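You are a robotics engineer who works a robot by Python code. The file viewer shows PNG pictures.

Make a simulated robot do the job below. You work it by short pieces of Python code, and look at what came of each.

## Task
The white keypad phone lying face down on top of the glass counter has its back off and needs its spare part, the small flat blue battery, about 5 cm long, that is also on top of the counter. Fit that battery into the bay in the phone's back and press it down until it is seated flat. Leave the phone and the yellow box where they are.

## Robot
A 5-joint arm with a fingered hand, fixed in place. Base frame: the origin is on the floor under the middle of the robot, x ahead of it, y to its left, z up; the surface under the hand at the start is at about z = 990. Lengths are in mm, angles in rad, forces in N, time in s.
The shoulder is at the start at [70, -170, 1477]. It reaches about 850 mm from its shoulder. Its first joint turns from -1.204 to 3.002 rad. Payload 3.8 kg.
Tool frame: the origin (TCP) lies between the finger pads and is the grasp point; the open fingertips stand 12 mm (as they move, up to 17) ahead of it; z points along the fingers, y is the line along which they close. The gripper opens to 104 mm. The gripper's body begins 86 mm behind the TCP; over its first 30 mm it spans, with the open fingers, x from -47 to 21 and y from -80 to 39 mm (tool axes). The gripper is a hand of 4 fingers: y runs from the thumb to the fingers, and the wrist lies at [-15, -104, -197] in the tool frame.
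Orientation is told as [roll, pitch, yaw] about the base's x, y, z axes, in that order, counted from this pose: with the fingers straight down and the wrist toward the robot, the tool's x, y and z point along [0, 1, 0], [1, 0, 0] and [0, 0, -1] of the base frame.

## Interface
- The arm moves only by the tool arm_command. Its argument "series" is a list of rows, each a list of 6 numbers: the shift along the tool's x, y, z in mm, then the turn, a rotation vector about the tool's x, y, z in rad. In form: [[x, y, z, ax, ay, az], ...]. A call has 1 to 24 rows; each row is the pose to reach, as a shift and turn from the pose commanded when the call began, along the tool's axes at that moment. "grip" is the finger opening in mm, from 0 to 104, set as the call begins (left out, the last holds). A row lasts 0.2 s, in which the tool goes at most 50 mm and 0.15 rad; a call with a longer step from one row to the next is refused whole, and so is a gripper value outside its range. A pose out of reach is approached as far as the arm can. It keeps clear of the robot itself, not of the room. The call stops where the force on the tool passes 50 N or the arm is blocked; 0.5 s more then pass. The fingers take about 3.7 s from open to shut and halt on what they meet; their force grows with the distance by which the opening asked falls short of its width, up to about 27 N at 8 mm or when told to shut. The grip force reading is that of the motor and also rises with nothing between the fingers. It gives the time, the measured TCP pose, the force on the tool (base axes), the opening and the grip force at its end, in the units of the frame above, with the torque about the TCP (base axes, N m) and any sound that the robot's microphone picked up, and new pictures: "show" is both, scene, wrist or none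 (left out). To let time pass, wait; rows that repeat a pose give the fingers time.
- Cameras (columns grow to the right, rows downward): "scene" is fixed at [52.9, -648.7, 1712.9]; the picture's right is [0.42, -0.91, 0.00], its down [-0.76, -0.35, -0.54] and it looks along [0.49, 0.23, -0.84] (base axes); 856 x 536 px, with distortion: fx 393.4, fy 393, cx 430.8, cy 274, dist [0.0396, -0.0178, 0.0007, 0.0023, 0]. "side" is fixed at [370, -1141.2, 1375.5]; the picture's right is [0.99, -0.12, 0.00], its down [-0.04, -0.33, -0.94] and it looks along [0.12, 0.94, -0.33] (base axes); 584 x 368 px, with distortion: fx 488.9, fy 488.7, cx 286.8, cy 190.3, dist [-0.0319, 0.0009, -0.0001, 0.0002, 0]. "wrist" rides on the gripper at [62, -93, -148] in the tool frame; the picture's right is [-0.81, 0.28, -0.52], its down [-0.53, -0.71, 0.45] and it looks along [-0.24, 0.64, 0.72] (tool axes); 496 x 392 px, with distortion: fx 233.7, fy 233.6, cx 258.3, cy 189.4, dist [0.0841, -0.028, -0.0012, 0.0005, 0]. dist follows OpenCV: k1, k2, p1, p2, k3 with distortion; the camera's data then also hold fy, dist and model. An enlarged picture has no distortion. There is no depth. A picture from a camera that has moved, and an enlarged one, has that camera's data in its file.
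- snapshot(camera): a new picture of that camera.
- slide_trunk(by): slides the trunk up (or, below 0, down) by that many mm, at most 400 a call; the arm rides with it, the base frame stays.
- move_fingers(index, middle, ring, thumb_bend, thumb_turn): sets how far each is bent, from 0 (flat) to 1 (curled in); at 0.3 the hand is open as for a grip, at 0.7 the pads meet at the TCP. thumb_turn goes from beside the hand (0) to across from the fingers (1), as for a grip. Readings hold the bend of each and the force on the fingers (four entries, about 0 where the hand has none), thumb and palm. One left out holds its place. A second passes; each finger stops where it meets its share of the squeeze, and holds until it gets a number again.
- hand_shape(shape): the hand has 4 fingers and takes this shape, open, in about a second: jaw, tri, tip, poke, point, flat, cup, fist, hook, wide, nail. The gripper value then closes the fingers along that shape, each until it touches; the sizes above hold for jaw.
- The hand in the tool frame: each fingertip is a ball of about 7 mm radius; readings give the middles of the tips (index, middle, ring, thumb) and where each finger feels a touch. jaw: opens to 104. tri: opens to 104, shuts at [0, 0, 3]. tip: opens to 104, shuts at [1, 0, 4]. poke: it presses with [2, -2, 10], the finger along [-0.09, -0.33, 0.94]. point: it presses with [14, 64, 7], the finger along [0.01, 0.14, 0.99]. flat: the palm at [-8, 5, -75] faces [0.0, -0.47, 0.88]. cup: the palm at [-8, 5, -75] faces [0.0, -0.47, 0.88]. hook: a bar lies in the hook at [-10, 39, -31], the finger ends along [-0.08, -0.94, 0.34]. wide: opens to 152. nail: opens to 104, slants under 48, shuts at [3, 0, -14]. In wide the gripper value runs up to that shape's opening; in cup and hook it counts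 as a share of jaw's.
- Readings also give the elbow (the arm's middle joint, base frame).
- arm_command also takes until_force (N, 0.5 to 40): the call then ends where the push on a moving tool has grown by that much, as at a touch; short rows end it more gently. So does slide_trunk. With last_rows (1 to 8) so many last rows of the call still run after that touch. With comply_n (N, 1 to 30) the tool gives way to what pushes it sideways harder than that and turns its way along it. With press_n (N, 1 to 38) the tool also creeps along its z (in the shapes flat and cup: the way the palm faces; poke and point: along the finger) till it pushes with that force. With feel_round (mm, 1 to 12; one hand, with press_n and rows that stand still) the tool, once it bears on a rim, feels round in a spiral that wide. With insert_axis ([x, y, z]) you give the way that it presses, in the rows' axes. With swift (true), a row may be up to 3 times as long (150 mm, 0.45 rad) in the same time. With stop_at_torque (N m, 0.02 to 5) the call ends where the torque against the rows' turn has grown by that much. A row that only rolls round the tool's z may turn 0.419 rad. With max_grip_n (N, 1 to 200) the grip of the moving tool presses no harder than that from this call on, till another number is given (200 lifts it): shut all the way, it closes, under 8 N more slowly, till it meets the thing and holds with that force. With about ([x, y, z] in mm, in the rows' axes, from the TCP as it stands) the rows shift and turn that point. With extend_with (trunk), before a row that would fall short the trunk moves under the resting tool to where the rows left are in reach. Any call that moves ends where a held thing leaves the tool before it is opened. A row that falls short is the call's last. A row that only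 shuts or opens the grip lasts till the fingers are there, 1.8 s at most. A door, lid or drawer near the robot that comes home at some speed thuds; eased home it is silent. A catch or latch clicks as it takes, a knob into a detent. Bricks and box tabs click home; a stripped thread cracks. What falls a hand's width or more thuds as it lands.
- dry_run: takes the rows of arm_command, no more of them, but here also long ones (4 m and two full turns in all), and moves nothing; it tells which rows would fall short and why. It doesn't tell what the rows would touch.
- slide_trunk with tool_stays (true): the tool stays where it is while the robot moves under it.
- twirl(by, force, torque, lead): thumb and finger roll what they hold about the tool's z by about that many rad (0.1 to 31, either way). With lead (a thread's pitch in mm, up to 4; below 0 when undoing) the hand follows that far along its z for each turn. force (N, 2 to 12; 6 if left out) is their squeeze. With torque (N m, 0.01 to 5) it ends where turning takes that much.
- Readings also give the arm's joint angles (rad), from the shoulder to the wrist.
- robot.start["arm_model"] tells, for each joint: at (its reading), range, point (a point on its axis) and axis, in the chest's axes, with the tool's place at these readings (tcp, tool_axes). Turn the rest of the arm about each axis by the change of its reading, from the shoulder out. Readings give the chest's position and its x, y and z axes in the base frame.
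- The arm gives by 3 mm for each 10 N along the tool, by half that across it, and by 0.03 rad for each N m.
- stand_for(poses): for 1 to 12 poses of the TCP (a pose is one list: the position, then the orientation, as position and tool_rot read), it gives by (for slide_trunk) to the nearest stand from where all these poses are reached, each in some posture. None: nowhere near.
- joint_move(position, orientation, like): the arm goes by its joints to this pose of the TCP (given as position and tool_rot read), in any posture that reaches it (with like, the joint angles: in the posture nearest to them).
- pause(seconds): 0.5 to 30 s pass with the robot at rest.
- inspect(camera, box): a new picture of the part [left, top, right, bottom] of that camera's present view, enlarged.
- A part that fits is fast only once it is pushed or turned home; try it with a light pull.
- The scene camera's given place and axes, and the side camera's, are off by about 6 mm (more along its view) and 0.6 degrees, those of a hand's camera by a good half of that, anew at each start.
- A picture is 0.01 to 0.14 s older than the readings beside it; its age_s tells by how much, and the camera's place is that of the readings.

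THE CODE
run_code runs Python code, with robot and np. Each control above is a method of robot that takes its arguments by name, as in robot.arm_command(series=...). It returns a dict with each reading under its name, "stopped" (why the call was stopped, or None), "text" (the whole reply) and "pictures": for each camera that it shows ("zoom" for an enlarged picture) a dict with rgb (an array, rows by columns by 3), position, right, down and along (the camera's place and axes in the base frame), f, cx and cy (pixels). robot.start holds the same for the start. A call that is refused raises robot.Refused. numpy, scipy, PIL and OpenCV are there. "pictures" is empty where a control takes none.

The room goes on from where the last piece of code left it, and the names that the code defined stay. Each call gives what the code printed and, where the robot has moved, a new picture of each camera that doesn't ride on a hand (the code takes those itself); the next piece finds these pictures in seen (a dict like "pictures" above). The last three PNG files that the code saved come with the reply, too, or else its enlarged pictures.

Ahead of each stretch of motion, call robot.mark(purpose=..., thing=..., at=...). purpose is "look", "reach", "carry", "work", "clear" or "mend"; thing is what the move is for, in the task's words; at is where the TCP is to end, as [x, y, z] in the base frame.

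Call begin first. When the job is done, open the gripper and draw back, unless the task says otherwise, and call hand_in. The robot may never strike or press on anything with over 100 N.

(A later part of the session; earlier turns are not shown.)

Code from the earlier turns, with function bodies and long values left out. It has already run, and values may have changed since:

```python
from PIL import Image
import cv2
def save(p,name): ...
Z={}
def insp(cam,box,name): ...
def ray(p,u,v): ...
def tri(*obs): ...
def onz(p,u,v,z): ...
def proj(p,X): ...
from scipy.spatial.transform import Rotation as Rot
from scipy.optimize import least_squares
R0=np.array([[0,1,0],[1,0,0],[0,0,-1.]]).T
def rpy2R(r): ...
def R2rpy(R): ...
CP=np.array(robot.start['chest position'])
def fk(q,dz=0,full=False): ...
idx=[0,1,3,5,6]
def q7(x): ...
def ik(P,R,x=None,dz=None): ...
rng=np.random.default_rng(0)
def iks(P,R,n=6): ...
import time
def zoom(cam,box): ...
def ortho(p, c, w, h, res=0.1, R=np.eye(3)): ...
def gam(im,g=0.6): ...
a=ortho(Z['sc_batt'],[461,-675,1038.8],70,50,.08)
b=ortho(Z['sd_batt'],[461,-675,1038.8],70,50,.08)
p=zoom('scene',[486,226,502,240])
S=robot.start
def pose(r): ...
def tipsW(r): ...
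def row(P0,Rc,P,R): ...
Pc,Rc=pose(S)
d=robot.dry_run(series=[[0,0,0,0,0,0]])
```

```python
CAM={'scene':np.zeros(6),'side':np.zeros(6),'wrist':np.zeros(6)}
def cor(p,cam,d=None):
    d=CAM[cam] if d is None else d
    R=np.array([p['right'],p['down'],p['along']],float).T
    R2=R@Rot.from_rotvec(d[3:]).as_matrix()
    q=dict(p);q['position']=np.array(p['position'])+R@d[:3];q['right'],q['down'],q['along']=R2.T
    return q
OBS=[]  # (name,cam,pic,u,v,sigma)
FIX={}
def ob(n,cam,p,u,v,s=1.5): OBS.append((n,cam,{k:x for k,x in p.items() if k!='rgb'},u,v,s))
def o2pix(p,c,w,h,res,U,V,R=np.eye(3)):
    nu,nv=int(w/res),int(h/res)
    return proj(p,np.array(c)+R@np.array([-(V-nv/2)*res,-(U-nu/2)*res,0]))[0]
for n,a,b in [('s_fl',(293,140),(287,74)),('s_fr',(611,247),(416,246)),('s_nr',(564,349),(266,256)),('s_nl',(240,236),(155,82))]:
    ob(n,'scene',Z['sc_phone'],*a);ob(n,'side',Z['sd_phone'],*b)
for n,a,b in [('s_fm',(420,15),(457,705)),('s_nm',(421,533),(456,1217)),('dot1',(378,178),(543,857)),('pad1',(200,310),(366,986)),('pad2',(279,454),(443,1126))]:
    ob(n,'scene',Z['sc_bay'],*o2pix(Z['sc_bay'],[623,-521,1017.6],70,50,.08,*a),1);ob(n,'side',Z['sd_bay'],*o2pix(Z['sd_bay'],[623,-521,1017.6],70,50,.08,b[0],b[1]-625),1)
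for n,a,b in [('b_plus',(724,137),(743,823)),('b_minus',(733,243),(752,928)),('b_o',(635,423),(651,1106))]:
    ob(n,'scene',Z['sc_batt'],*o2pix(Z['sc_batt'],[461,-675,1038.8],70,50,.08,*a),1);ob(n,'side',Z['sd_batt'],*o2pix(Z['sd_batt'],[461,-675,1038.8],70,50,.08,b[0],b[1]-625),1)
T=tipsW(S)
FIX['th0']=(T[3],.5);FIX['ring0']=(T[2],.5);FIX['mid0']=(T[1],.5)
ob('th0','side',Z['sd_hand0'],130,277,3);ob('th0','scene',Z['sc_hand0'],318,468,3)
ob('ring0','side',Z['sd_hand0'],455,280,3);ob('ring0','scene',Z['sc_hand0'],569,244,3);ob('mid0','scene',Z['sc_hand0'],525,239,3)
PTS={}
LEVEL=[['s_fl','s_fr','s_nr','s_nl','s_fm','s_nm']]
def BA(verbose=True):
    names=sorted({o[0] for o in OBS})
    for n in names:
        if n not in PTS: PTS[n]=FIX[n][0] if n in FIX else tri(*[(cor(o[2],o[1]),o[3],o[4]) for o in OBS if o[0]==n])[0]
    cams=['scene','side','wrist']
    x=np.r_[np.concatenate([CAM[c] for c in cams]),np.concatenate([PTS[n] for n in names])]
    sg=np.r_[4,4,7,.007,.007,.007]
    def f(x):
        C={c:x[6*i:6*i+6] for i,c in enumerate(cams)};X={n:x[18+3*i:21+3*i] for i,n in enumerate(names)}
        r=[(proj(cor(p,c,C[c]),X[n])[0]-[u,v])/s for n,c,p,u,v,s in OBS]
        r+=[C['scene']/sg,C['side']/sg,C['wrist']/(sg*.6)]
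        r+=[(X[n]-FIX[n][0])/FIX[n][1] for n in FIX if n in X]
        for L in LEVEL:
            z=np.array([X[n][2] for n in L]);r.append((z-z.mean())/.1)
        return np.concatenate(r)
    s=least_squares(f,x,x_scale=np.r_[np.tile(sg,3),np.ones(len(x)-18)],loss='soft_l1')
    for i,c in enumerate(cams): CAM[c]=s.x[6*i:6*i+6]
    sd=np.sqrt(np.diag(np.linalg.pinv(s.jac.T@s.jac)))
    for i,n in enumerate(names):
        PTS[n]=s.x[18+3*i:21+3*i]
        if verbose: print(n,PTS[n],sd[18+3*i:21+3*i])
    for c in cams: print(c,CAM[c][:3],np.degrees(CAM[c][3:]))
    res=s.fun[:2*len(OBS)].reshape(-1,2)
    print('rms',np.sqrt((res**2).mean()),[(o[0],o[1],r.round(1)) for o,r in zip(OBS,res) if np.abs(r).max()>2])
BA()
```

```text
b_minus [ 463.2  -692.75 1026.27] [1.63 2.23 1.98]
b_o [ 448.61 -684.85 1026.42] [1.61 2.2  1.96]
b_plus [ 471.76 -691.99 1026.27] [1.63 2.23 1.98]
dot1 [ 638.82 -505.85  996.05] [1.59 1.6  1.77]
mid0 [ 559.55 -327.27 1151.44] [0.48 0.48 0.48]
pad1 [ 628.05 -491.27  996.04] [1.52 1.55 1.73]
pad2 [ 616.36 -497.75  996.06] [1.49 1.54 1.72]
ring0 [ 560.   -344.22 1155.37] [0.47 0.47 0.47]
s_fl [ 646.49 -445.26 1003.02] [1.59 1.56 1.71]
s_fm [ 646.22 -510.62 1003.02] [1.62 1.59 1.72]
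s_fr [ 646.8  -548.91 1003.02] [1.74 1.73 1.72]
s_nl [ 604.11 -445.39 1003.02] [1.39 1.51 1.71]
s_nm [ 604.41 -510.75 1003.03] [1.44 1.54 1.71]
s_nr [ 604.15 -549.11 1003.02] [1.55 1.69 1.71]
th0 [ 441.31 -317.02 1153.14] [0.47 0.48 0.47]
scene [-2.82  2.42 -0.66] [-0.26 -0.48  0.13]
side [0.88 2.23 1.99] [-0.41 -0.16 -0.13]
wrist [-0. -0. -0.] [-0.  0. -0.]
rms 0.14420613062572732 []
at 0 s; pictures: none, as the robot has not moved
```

```python
LOG=[S]
def state(r=None):
    r=LOG[-1] if r is None else r
    return np.r_[np.array(r['joint angles'])[idx],r['chest position'][2]-CP[2]]
def fkx(x): return fk(q7(x),x[5])
def local(r=None):
    # model corrected so that it gives the measured pose at the present joints
    r=LOG[-1] if r is None else r
    x=state(r);Pm,Rm=fkx(x);P,R=pose(r)
    dP=P-Pm;dR=R@Rm.T
    def F(x):
        p,rr=fkx(x);return p+dP,dR@rr
    return F,x
def ikl(P,rpy,dz=None,r=None,x=None):
    # dz None: trunk free and all angles given; else trunk fixed and roll free
    F,xc=local(r);x=xc if x is None else x
    def f(y):
        xx=np.r_[y[:5],y[5]*300 if dz is None else dz]
        p,rr=F(xx);Rt=rpy2R(rpy if dz is None else [y[5],rpy[1],rpy[2]])
        return np.r_[p-P,200*Rot.from_matrix(rr@Rt.T).as_rotvec()]
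    s=least_squares(f,np.r_[x[:5],x[5]/300 if dz is None else rpy[0]])
    y=s.x
    return np.r_[y[:5],y[5]*300 if dz is None else dz],np.linalg.norm(s.fun)
def ease(n): 
    t=np.arange(1,n+1)/n;return .5*t+.5*(3*t*t-2*t**3)
def jrows(xt,n):
    F,x=local();P,R=F(x)
    return [row(P,R,*F(np.r_[x[:5]+(xt[:5]-x[:5])*s,x[5]])) for s in ease(n)]
xg,e=ikl(np.array([462,-669,1038.]),[-.17,0,0],x=np.array([-1,1.9,1,.5,1.9,-120]))
print(xg,e)
rows=jrows(xg,12);print(np.array(rows))
print(robot.dry_run(series=rows)['text'])
```

```text
[  -0.98    1.93    1.06    0.36    1.83 -125.31] 3.4175561534246637e-13
[[ -15.11    7.58    0.5    -0.     -0.01   -0.  ]
 [ -36.28   16.39    0.86   -0.01   -0.02   -0.  ]
 [ -63.08   24.86    0.91   -0.01   -0.03   -0.  ]
 [ -94.81   31.38    0.54   -0.01   -0.04   -0.  ]
 [-130.41   34.57   -0.25   -0.02   -0.06   -0.  ]
 [-168.45   33.49   -1.38   -0.02   -0.08   -0.  ]
 [-207.22   27.74   -2.72   -0.02   -0.1    -0.  ]
 [-244.85   17.63   -4.15   -0.01   -0.12   -0.  ]
 [-279.57    4.18   -5.54   -0.01   -0.13   -0.  ]
 [-309.81  -11.03   -6.82   -0.01   -0.15   -0.  ]
 [-334.33  -25.99   -7.91   -0.     -0.16   -0.  ]
 [-352.17  -38.51   -8.73    0.     -0.17   -0.  ]]
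every row is in reach
fingertips at the last pose, as now bent (base frame): [[522.0, -661.0, 1158.0], [523.0, -678.0, 1160.0], [523.0, -694.0, 1167.0], [405.0, -667.0, 1160.0]]
at 0 s; pictures: scene, side
```

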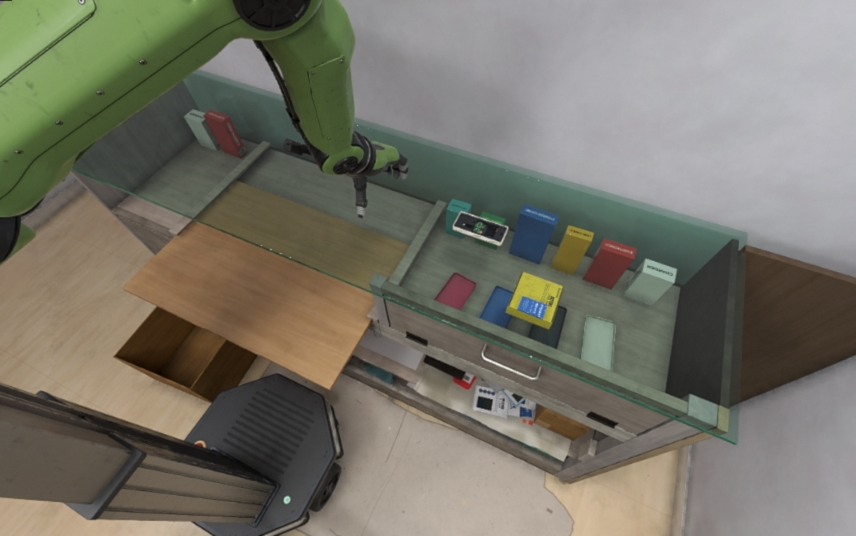

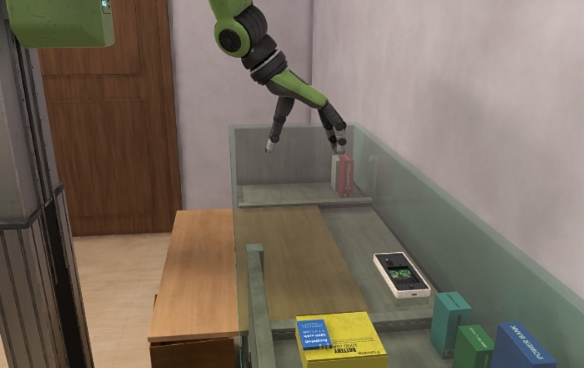

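```python
def rep(r):
    LOG.append(r)
    print({k:r[k] for k in ['stopped','clock','position','tool_rot','wrist_force','moment','gripper_width','grasp_force','finger forces','fingertips','joint angles','chest position'] if k in r})
    known=set(S.keys())
    ex={k:v for k,v in r.items() if k not in known}
    if ex: print('EXTRA',ex)
    return r
robot.mark(purpose='reach',thing='the small flat blue battery',at=[462,-669,1038])
rep(robot.hand_shape(shape='tip'))
r=rep(robot.arm_command(series=rows,grip=46,show='wrist'))
print(r['text'])
print(robot.dry_run(series=[[0]*6])['text'],tipsW(r))
save(r['pictures']['wrist'],'w1.png')
```

```text
{'stopped': None, 'clock': 0.9, 'position': [500.8, -315.8, 1155.9], 'tool_rot': [0.002, -0.004, 0.0], 'wrist_force': [1.0, -0.6, 0.2], 'moment': [0.03, -0.03, -0.01], 'gripper_width': 103.1, 'grasp_force': 0.1, 'finger forces': [0.0, 0.0, 0.1, 0.0, 0.0, 0.0], 'fingertips': [[-0.2, 58.7, 3.2], [-9.5, -2.4, -42.4], [-25.1, -6.8, -50.6], [-0.3, -59.2, 2.1]], 'joint angles': [-0.929, 2.461, 0.0, 2.014, 0.0, -0.447, 2.459], 'chest position': [-5.5, -8.8, 1477.4]}
{'stopped': None, 'clock': 4.1, 'position': [497.8, -616.3, 1157.3], 'tool_rot': [-0.145, -0.002, 0.003], 'wrist_force': [-0.3, -0.4, 0.8], 'moment': [-0.03, 0.01, 0.01], 'gripper_width': 46.7, 'grasp_force': 0.0, 'finger forces': [0.0, 0.1, 0.1, 0.0, 0.0, 0.1], 'fingertips': [[0.2, 29.1, 3.9], [-9.4, -4.2, -47.5], [-24.6, -7.4, -55.3], [0.0, -31.1, 2.6]], 'joint angles': [-0.976, 2.016, 0.0, 1.197, 0.0, 0.243, 1.927], 'chest position': [-5.3, -8.8, 1477.4]}
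EXTRA {'out of reach, approached as far as the arm can': "row 10 (row 10: the arm can't take that pose from this posture; short by 12.0 mm and 0.0 rad)", "joints allow a turn about the tool's z of": [0.0, 0.0]}
clock: 4.1
position: [497.8, -616.3, 1157.3]
tool_rot: [-0.145, -0.002, 0.003]
wrist_force: [-0.3, -0.4, 0.8]
moment: [-0.03, 0.01, 0.01]
gripper_width: 46.7
grasp_force: 0.0
shape: tip
bend: [0.53, 0.93, 0.95, 0.52, 1.0]
finger forces: [0.0, 0.1, 0.1, 0.0, 0.0, 0.1]
fingertips: [[0.2, 29.1, 3.9], [-9.4, -4.2, -47.5], [-24.6, -7.4, -55.3], [0.0, -31.1, 2.6]]
joint angles: [-0.976, 2.016, 0.0, 1.197, 0.0, 0.243, 1.927]
elbow: [206.4, -475.6, 1535.8]
out of reach, approached as far as the arm can: row 10 (row 10: the arm can't take that pose from this posture; short by 12.0 mm and 0.0 rad)
joints allow a turn about the tool's z of: [0.0, 0.0]
trunk travel left (down, up): [-929.0, 11.0]
chest position: [-5.3, -8.8, 1477.4]
chest axes: [[1.0, -0.0001, 0.0035], [0.0001, 1.0, 0.0058], [-0.0035, -0.0058, 1.0]]
every row is in reach
fingertips at the last pose, as now bent (base frame): [[525.0, -613.0, 1157.0], [492.0, -615.0, 1209.0], [489.0, -629.0, 1219.0], [465.0, -613.0, 1158.0]] [[ 526.91 -616.58 1153.47]
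 [ 493.51 -618.75 1205.65]
 [ 490.33 -632.67 1215.56]
 [ 466.71 -616.77 1154.67]]
at 4 s; pictures: scene, side, w1.png
```

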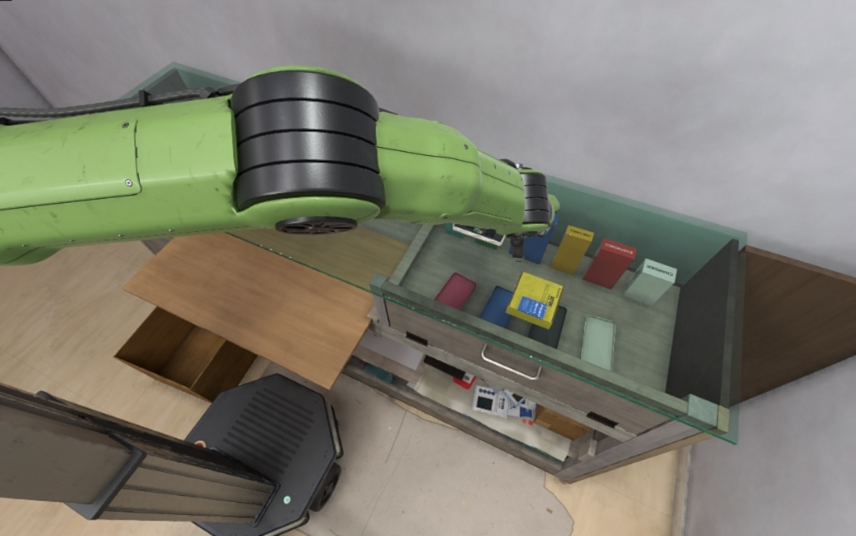

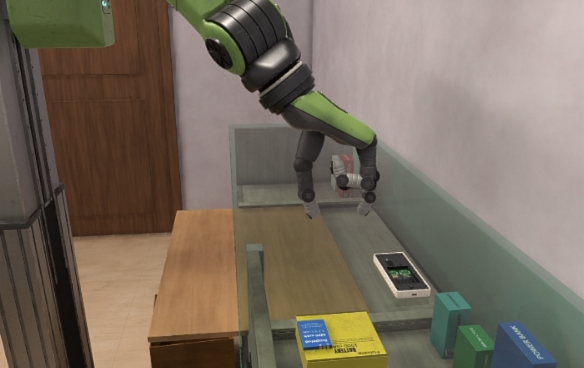

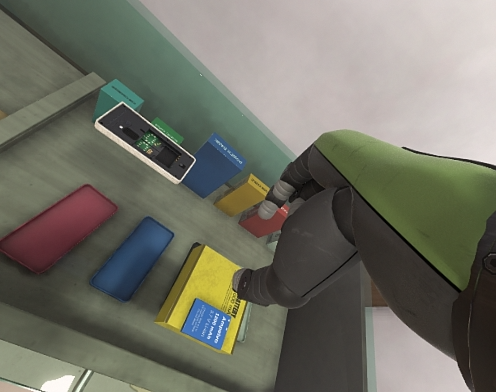

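```python
KEY='fingertips at the last pose, as now bent (base frame)'
def cmdpose(n=14):
    r=LOG[-1];ft=np.array(r['fingertips']);A=[];B=[]
    for k in range(n):
        s=rng.uniform(-600,600,3) if k%2==0 else -s+rng.uniform(-1,1,3)
        B+=list(robot.dry_run(series=[[*map(float,s),0,0,0]])[KEY]);A+=list(ft+s)
    A=np.array(A);B=np.array(B)
    R=Rot.align_vectors(B-B.mean(0),A-A.mean(0))[0].as_matrix()
    return B.mean(0)-R@A.mean(0),R
t=time.time();Pc,Rc=cmdpose();print(Pc,R2rpy(Rc)*1000,time.time()-t)
for r in LOG:
    p,R=fkx(state(r));print(pose(r)[0]-p,(np.array(r['tool_rot'])-R2rpy(R))*1000)
insp('wrist',[92,98,200,188],'w1_phone');insp('wrist',[175,290,245,355],'w1_batt');insp('side',[290,165,390,228],'sd_hand1')
```

```text
[ 496.05 -612.68 1160.55] [-145.94   -5.47    0.56] 5.120864629745483
[-4.52 -7.08  2.79] [ 6.13 -5.55  0.62]
[-4.17 -6.32  2.41] [ 5.13 -5.12 -0.13]
[-2.62 -7.24 -0.89] [ 4.71 -2.12  0.76]
w1_phone (388, 496, 3) {'position': array([ 402.4, -533.5, 1296.1]), 'right': array([ 0.27, -0.73,  0.63]), 'down': array([-0.71, -0.59, -0.38]), 'along': array([ 0.65, -0.34, -0.68]), 'f': 1022.9, 'cx': 725.9, 'cy': 393.0, 'age_s': 0.031}
w1_batt (388, 496, 3) {'position': array([ 402.4, -533.5, 1296.1]), 'right': array([ 0.27, -0.73,  0.63]), 'down': array([-0.71, -0.59, -0.38]), 'along': array([ 0.65, -0.34, -0.68]), 'f': 1460.1, 'cx': 543.4, 'cy': -616.1, 'age_s': 0.031}
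sd_hand1 (372, 584, 3) {'position': array([  370. , -1141.2,  1375.5]), 'right': array([ 0.99, -0.12,  0.  ]), 'down': array([-0.04, -0.33, -0.94]), 'along': array([ 0.12,  0.94, -0.33]), 'f': 2850.7, 'cx': -18.6, 'cy': 149.7, 'age_s': 0.021}
at 4 s; pictures: scene, side, w1_phone.png, w1_batt.png, sd_hand1.png
```

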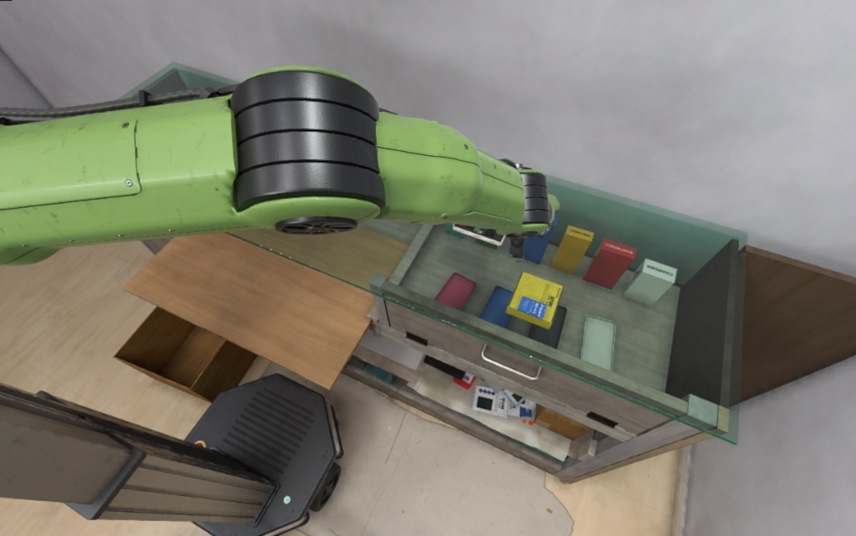

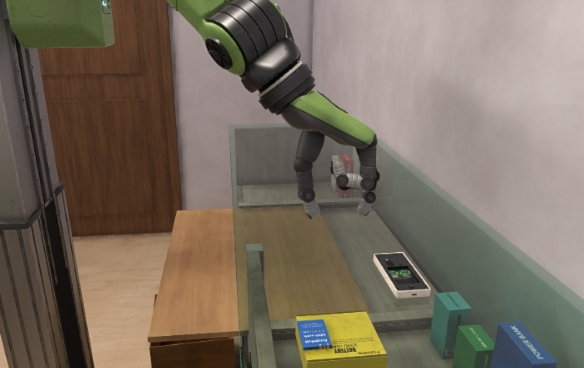

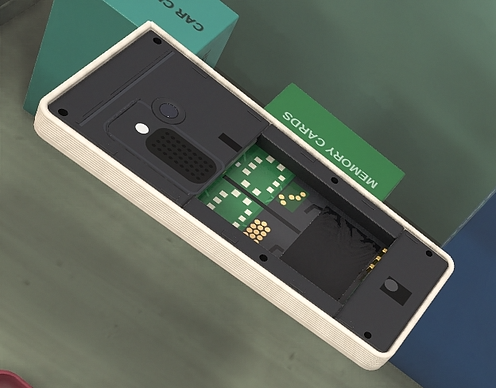

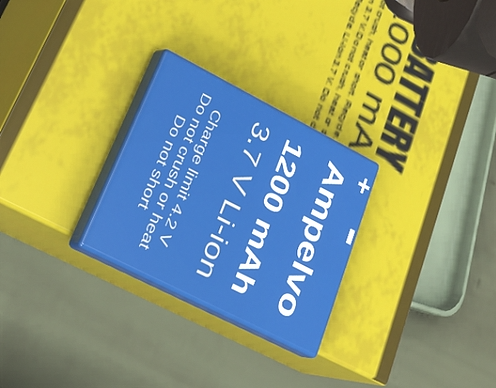

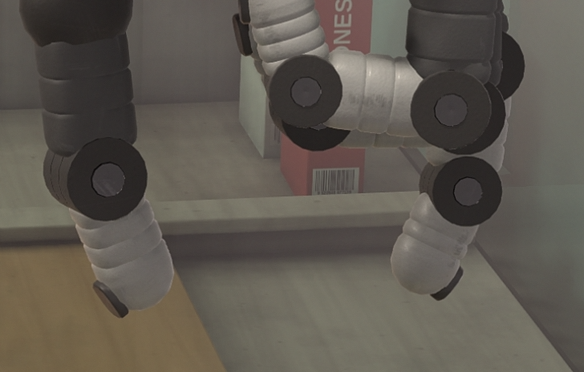

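```python
def big(p,name,s=2,g=.7,marks=None):
    im=cv2.resize(gam(p['rgb'],g),None,fx=s,fy=s,interpolation=cv2.INTER_CUBIC)
    if marks is not None:
        for m in marks:
            c=(int(round(((m[0]+.5)*s-.5)*16)),int(round(((m[1]+.5)*s-.5)*16)))
            cv2.circle(im,c,int(16*(m[2]*s if len(m)>2 else 3)),(255,0,0),1,cv2.LINE_AA,4)
    Image.fromarray(im).save(name+'.png');return im
def balls(p,cam,r=None):
    T=tipsW(LOG[-1] if r is None else r);q=cor(p,cam);o=[]
    for X,rad in ((T[0],7),(T[3],8)):
        o.append([*proj(q,X)[0],rad*q['f']/((X-q['position'])@q['along'])])
    return o
p=Z['sd_tips1']=zoom('side',[298,190,378,225]);big(p,'a',marks=balls(p,'side'));print(balls(p,'side'))
p=Z['w1_tips']=zoom('wrist',[220,185,300,305]);big(p,'b',s=2.5,marks=balls(p,'wrist'));print(balls(p,'wrist'))
p=Z['w1_bay']=zoom('wrist',[130,122,190,178]);big(p,'c',s=2.5)
```

```text
[[np.float64(480.3583962519776), np.float64(216.31459455240076), np.float64(42.953498674902086)], [np.float64(116.28059169121654), np.float64(226.41931226568352), np.float64(49.72428705965228)]]
[[np.float64(260.07754420156425), np.float64(69.72147109553835), np.float64(26.03689963679238)], [np.float64(192.3165556359143), np.float64(278.3780897031436), np.float64(36.87682080316052)]]
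at 4 s; pictures: a.png, b.png, c.png
```

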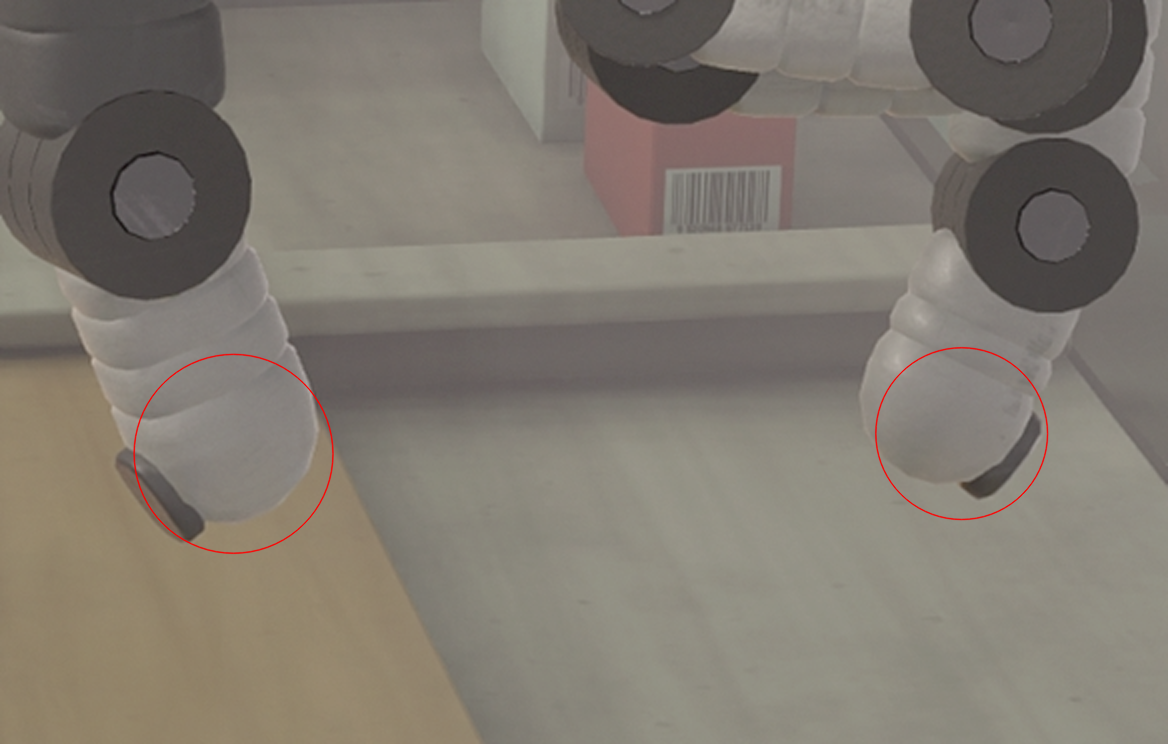

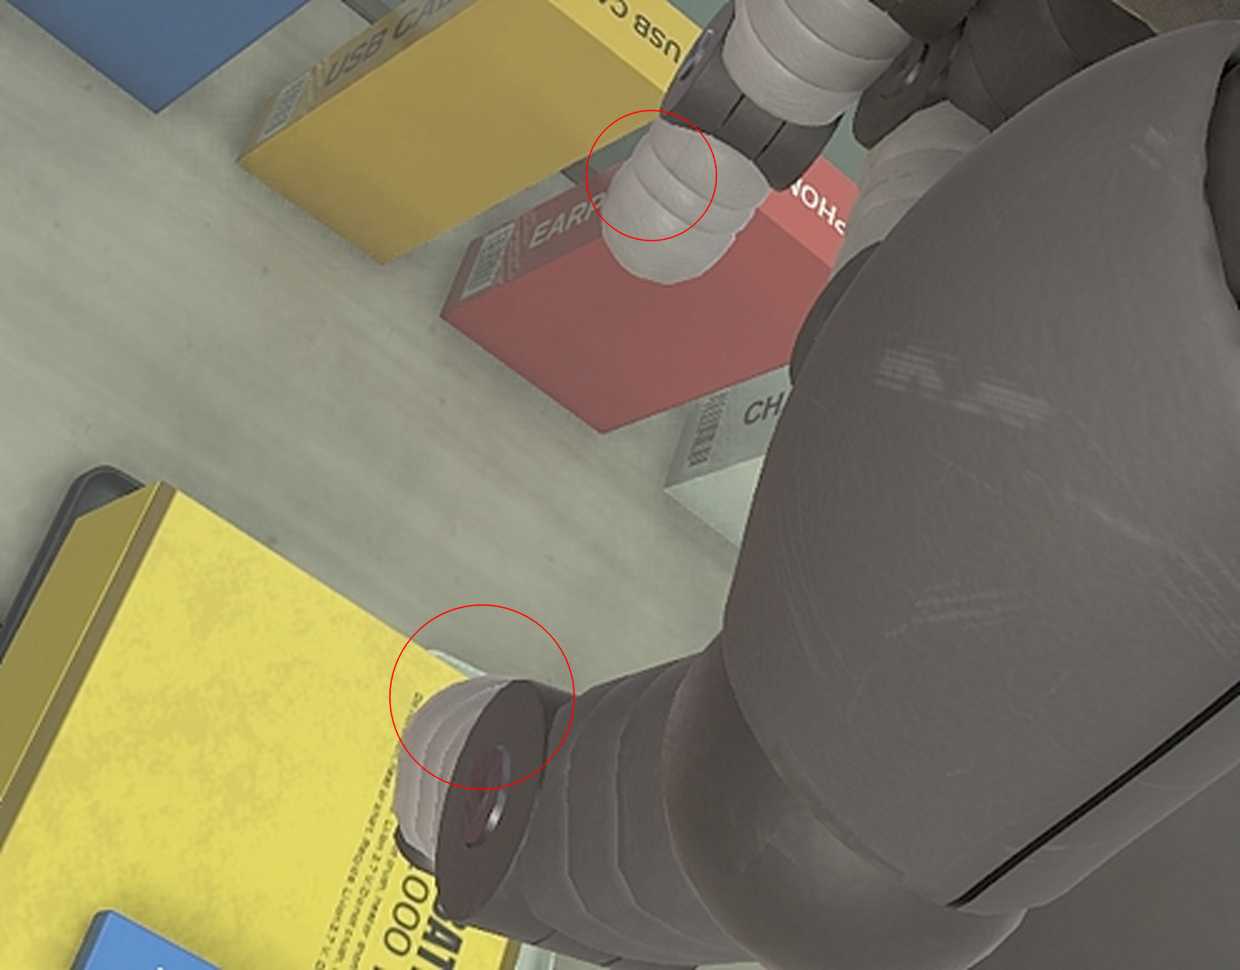

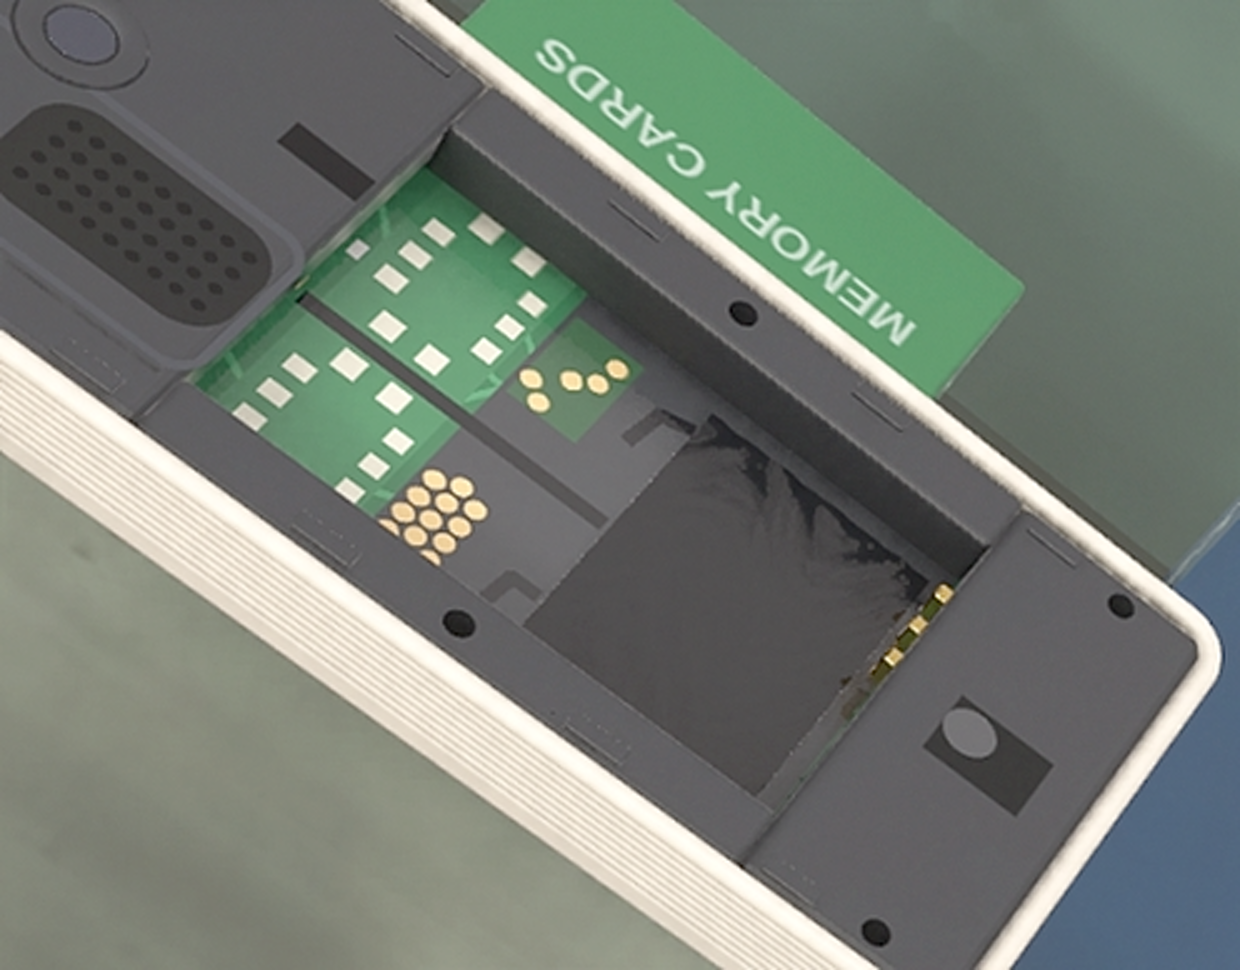

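```python
def un(u,v,s): return (u+.5)/s-.5,(v+.5)/s-.5
T=tipsW(LOG[-1]);FIX['th1']=(T[3],.3);FIX['ix1']=(T[0],.3)
for k in ('th0','ring0','mid0'): FIX[k]=(FIX[k][0],1.5)
ob('th1','side',Z['sd_tips1'],*un(222,425,2),2);ob('ix1','side',Z['sd_tips1'],*un(944,399,2),2)
ob('ix1','wrist',Z['w1_tips'],*un(668,219,2.5),1.5);ob('th1','wrist',Z['w1_tips'],*un(488,774,2.5),4)
for n,a in dict(s_fm=(743,313),s_nm=(458,623),s_fr=(1121,606),s_nr=(876,932),dot1=(617,369),pad1=(388,325),pad2=(374,466)).items(): ob(n,'wrist',Z['w1_bay'],*un(*a,2.5),.7)
ob('s_fl','wrist',Z['w1_phone'],156.5,41,1);ob('s_nl','wrist',Z['w1_phone'],62,111,1)
ob('b_plus','wrist',Z['w1_batt'],364,186,1);ob('b_minus','wrist',Z['w1_batt'],350,236,1);ob('b_o','wrist',Z['w1_batt'],287,305,1)
BA()
```

```text
b_minus [ 463.61 -694.96 1023.87] [0.61 0.84 0.85]
b_o [ 449.08 -686.98 1023.96] [0.63 0.82 0.85]
b_plus [ 472.17 -694.24 1023.93] [0.6  0.83 0.86]
dot1 [ 640.16 -506.92  993.98] [1.   0.83 1.18]
ix1 [ 526.84 -616.56 1153.63] [0.28 0.28 0.31]
mid0 [ 559.92 -327.77 1151.5 ] [1.28 1.21 1.28]
pad1 [ 629.39 -492.22  994.01] [0.99 0.85 1.18]
pad2 [ 617.58 -498.77  994.  ] [0.93 0.82 1.15]
ring0 [ 560.81 -344.58 1154.99] [1.09 1.15 1.04]
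s_fl [ 647.9  -445.99 1000.9 ] [1.14 1.03 1.11]
s_fm [ 647.65 -511.69 1000.91] [1.01 0.81 1.11]
s_fr [ 647.96 -550.31 1000.89] [0.99 0.76 1.11]
s_nl [ 605.5  -445.77 1000.9 ] [0.97 0.99 1.11]
s_nm [ 605.62 -511.72 1000.9 ] [0.84 0.76 1.1 ]
s_nr [ 605.3  -550.35 1000.89] [0.81 0.7  1.11]
th0 [ 441.75 -316.72 1152.59] [1.08 1.21 1.11]
th1 [ 466.69 -616.78 1154.58] [0.27 0.29 0.29]
scene [-1.55  2.46 -4.85] [-0.32 -0.53  0.22]
side [ 1.45  6.73 -1.77] [-0.18 -0.14 -0.08]
wrist [-1.29 -3.75  6.77] [ 0.07 -0.07 -0.21]
rms 0.285761108619565 []
at 4 s; pictures: none, as the robot has not moved
```

```python
def jrows(xt,n,C):
    F,x=local()
    return [row(*C,*F(np.r_[x[:5]+(xt[:5]-x[:5])*s,x[5]])) for s in ease(n)]
xg,e=ikl(np.array([460.8,-670.6,1031.]),[-.16,0,0],x=xg);print(xg,e)
rows=jrows(xg,4,(Pc,Rc));d=robot.dry_run(series=rows);print(d['text'])
F,x=local();print('aim',F(np.r_[xg[:5],0])[0])
if 'every row is in reach' in d['text']:
    robot.mark(purpose='reach',thing='the small flat blue battery',at=[461,-671,1031])
    r=rep(robot.arm_command(series=rows,grip=42))
    if np.linalg.norm(np.array(r['position'][:2])-[460.8,-670.6])<6:
        r=rep(robot.slide_trunk(by=float(1048-r['position'][2])))
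p=Z['sd_tips2']=zoom('side',[275,290,365,360]);big(p,'a',marks=balls(p,'side'))
p=Z['w2_tips']=zoom('wrist',[205,190,305,305]);big(p,'b',s=2.5,marks=balls(p,'wrist'))
save(robot.snapshot(camera='wrist')['pictures']['wrist'],'c.png')
```

```text
[  -0.97    1.92    1.05    0.38    1.82 -129.38] 5.269531992100431e-13
every row is in reach
fingertips at the last pose, as now bent (base frame): [[490.0, -671.0, 1157.0], [457.0, -672.0, 1209.0], [454.0, -686.0, 1219.0], [430.0, -671.0, 1158.0]]
aim [ 460.8  -670.6  1160.38]
{'stopped': None, 'clock': 4.7, 'position': [490.7, -624.3, 1158.5], 'tool_rot': [-0.143, -0.002, 0.003], 'wrist_force': [-0.3, -0.2, -0.1], 'moment': [0.0, -0.03, 0.02], 'gripper_width': 40.6, 'grasp_force': 0.1, 'finger forces': [0.0, 0.0, 0.1, 0.1, 0.1, 0.1], 'fingertips': [[1.5, 24.6, 3.2], [-8.8, -3.6, -47.8], [-25.3, -6.3, -56.2], [0.0, -25.5, 2.0]], 'joint angles': [-0.974, 2.0, 0.0, 1.176, 0.0, 0.265, 1.909], 'chest position': [-6.0, -10.8, 1477.9]}
EXTRA {'out of reach, approached as far as the arm can': "row 1 (row 1: the arm can't take that pose from this posture; short by 5.0 mm and 0.0 rad)", "joints allow a turn about the tool's z of": [0.0, 0.0]}
at 5 s; pictures: scene, side, a.png, b.png, c.png
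```

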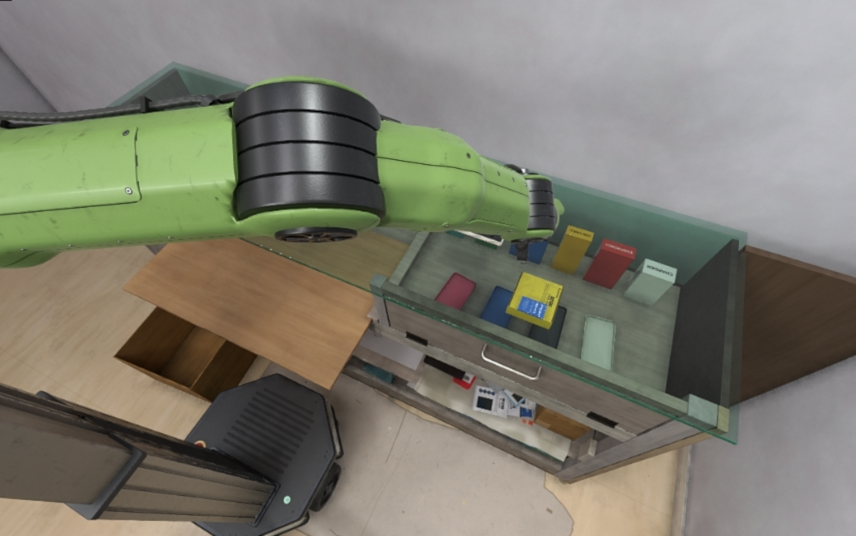

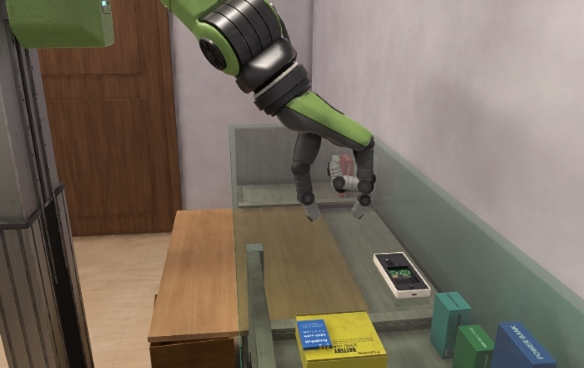

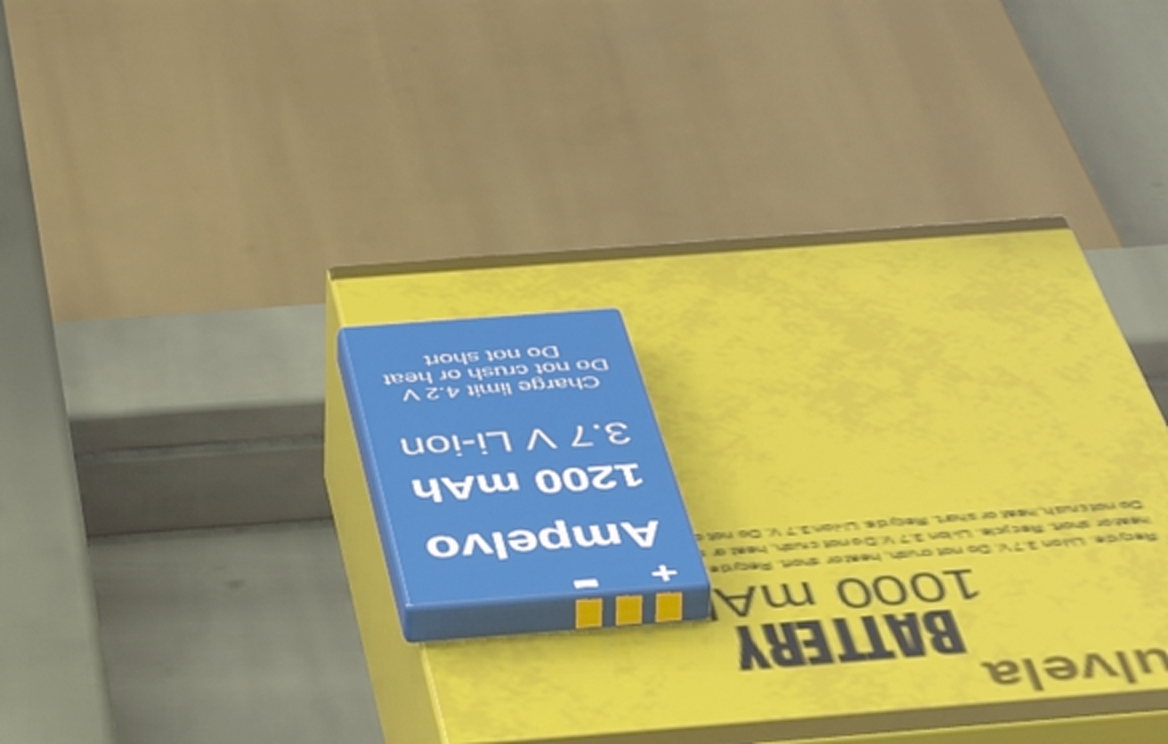

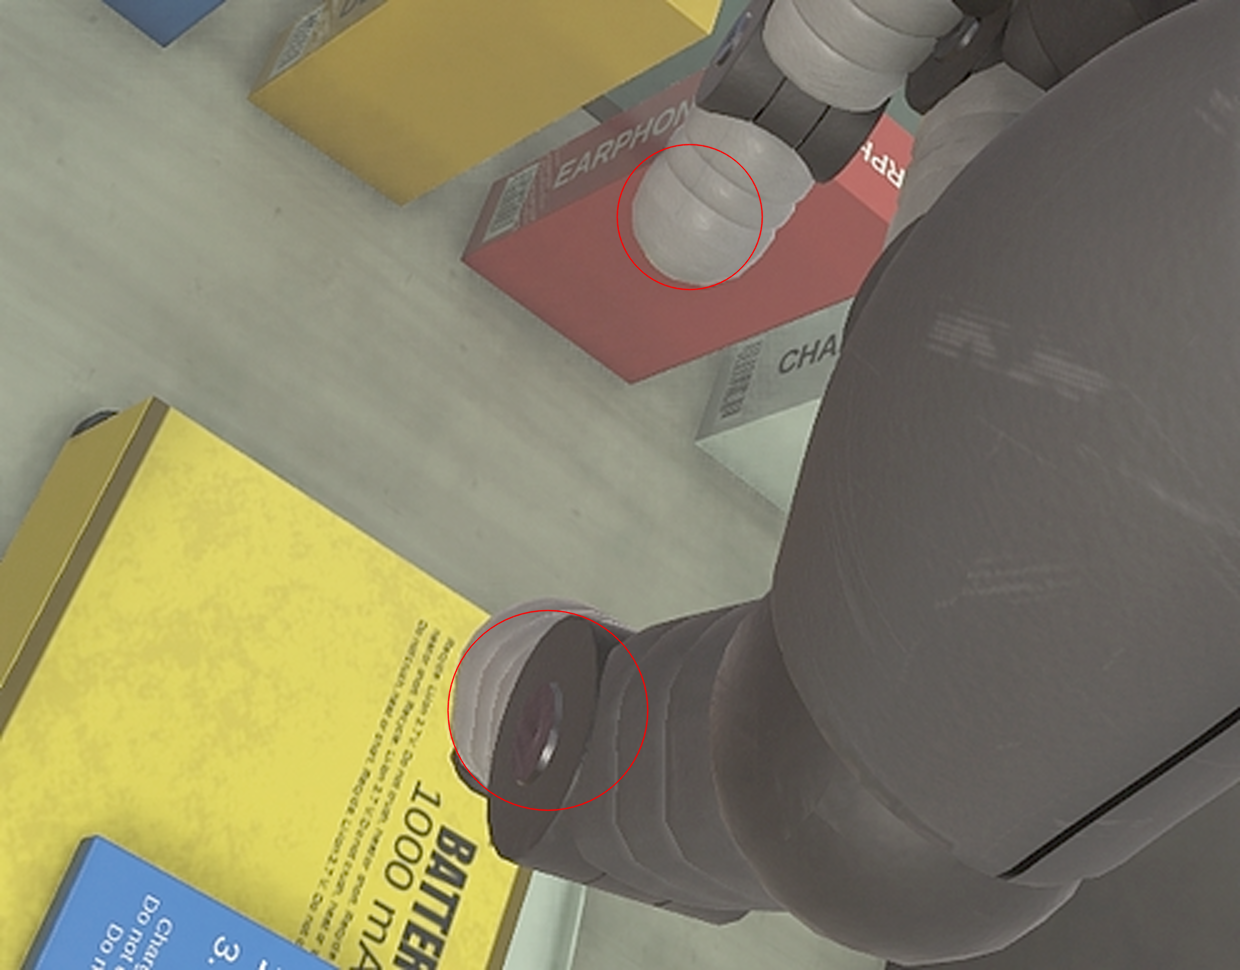

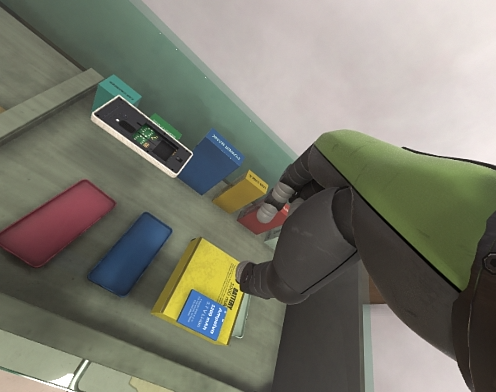

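```python
sn=robot.snapshot(camera='wrist');print(sn['text'],sn.keys());print({a:b for a,b in sn['pictures']['wrist'].items() if a!='rgb'})
Pc,Rc=cmdpose();print('cmd',Pc,R2rpy(Rc)*1000)
P,R=pose(LOG[-1]);print(P+R@np.array([62,-93,-148]))
P1,R1=pose(LOG[-2]);print(R1.T@(LOG[-2]['pictures']['wrist']['position']-P1))
def ok(rows): return 'every row is in reach' in robot.dry_run(series=rows)['text']
def band(pre,P,R,C,d=np.array([0,0,1.]),m=16):
    out=[]
    for sgn in (-1,1):
        a,b=0,m
        for k in range(6):
            c=(a+b)/2
            if ok(pre+[row(*C,P+sgn*c*d,R)]): a=c
            else: b=c
        out.append(sgn*a)
    return out
for d in np.eye(3): print(d,band([],Pc,Rc,(Pc,Rc),d))
print(robot.dry_run(series=[row(Pc,Rc,Pc+[0,0,12],Rc)])['text'])
print(robot.dry_run(series=[row(Pc,Rc,Pc-[0,0,12],Rc)])['text'])
```

```text
taken dict_keys(['stopped', 'text', 'taken', 'pictures'])
{'position': array([ 397.2, -542.5, 1296. ]), 'right': array([ 0.27, -0.73,  0.63]), 'down': array([-0.71, -0.59, -0.38]), 'along': array([ 0.65, -0.34, -0.68]), 'f': 233.7, 'cx': 258.3, 'cy': 189.4, 'fy': 233.6, 'dist': array([ 0.08, -0.03, -0.  ,  0.  ,  0.  ]), 'model': 'radial', 'age_s': 0.019}
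cmd [ 491.68 -622.42 1160.  ] [-149.46   -1.87    0.07]
[ 397.18 -542.12 1295.97]
[  62.13  -94.87 -149.54]
[1. 0. 0.] [-4.0, 6.25]
[0. 1. 0.] [-8.0, 5.5]
[0. 0. 1.] [-6.0, 4.0]
would fall short: row 1 (row 1: the arm can't take that pose from this posture; short by 12.0 mm and 0.0 rad; no clear posture reaches the last pose from here; with extend_with the robot looks for a place from which the rows are in reach)
fingertips at the last pose, as now bent (base frame): [[517.0, -622.0, 1169.0], [488.0, -624.0, 1221.0], [485.0, -639.0, 1231.0], [467.0, -623.0, 1170.0]]
would fall short: row 1 (row 1: the arm can't take that pose from this posture; short by 9.0 mm and 0.0 rad; no clear posture reaches the last pose from here; it does with the tool turned by [-0.367, -0.367, 0.052] rad about the base axes; with extend_with the robot looks for a place from which the rows are in reach)
fingertips at the last pose, as now bent (base frame): [[517.0, -622.0, 1145.0], [488.0, -624.0, 1197.0], [485.0, -639.0, 1207.0], [467.0, -623.0, 1146.0]]
at 5 s; pictures: scene, side
```

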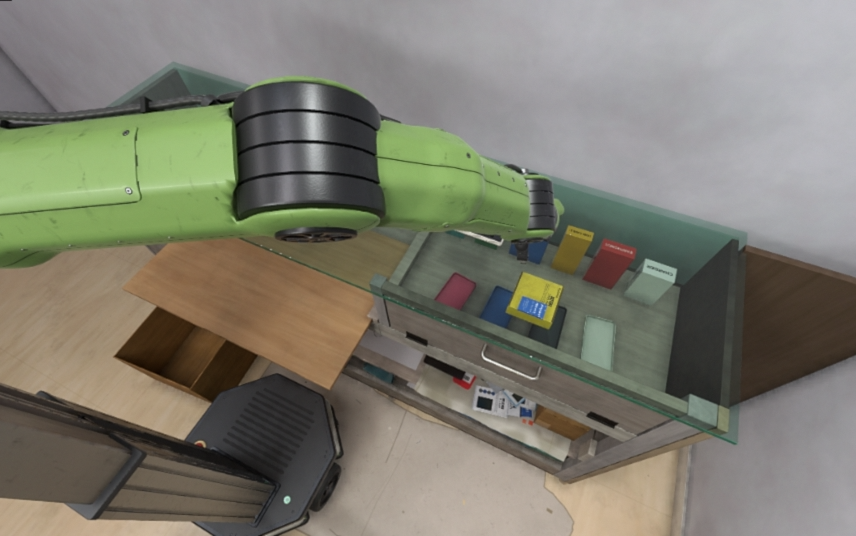

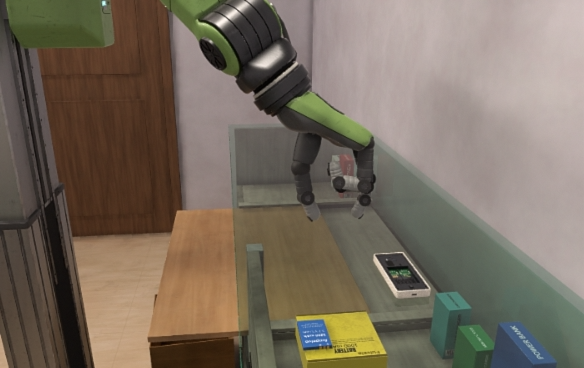

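```python
def camT(p): return np.array(p['position'],float),np.array([p['right'],p['down'],p['along']],float).T
for r,p in ((S,S['pictures']['wrist']),(LOG[2],LOG[2]['pictures']['wrist']),(LOG[2],Z['w1_tips']),(LOG[3],Z['w2_tips']),(LOG[3],sn['pictures']['wrist'])):
    P,R=pose(r);c,Rw=camT(p);print(c,R.T@(c-P),Rot.from_matrix(R.T@Rw).as_rotvec()*1000)
def centred(poses,C):
    rows=[];sh=0;out=[]
    for P,R in poses:
        P=P+[0,0,sh]
        if not ok(rows+[row(*C,P,R)]):
            for t in (3,-3,6,-6,10,-10,14,-14):
                if ok(rows+[row(*C,P+[0,0,t],R)]): P=P+[0,0,t];sh+=t;break
            else: raise Exception('no band')
        b=band(rows,P,R,C,m=24);c=(b[0]+b[1])/2;sh+=c
        rows.append(row(*C,P+[0,0,c],R));out.append((P+[0,0,c],R));print(P+[0,0,c],R2rpy(R)*1000,b,round(sh,1))
    return rows,out
def jposes(xt,n):
    F,x=local();return [F(np.r_[x[:5]+(xt[:5]-x[:5])*s,x[5]]) for s in ease(n)]
def local(r=None):
    # model shifted so that it gives the commanded pose at the present joints
    x=state(r);Pm,Rm=fkx(x);dP=Pc-Pm;dR=Rc@Rm.T
    def F(x):
        p,rr=fkx(x);return p+dP,dR@rr
    return F,x
xg,e=ikl(np.array([460.8,-669.5,1031.]),[-.16,0,0],x=xg);print(xg,e)
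rows,ps=centred(jposes(xg,4),(Pc,Rc))
```

```text
[ 407.5 -253.8 1302.8] [  63.3   -92.56 -147.55] [-584.44  837.72 2486.12]
[ 402.4 -533.5 1296.1] [  62.13  -94.87 -149.54] [-582.49  845.89 2487.08]
[ 402.4 -533.5 1296.1] [  62.13  -94.87 -149.54] [-582.49  845.89 2487.08]
[ 397.2 -542.5 1296. ] [  61.62  -92.98 -147.98] [-584.4   845.07 2486.49]
[ 397.2 -542.5 1296. ] [  61.62  -92.98 -147.98] [-584.4   845.07 2486.49]
[  -0.97    1.92    1.04    0.4     1.82 -134.31] 2.834163503449774e-13
[ 486.11 -632.26 1160.12] [-151.64   -1.57    0.04] [-6.0, 3.75] -1.1
[ 477.31 -646.41 1161.32] [-154.79   -1.07    0.01] [-5.625, 4.5] -1.7
[ 467.76 -660.24 1163.39] [-157.9    -0.47   -0.  ] [-4.875, 5.625] -1.3
[ 460.8  -669.5  1165.06] [-160.    0.    0.] [-4.875, 6.0] -0.8
at 5 s; pictures: scene, side
```

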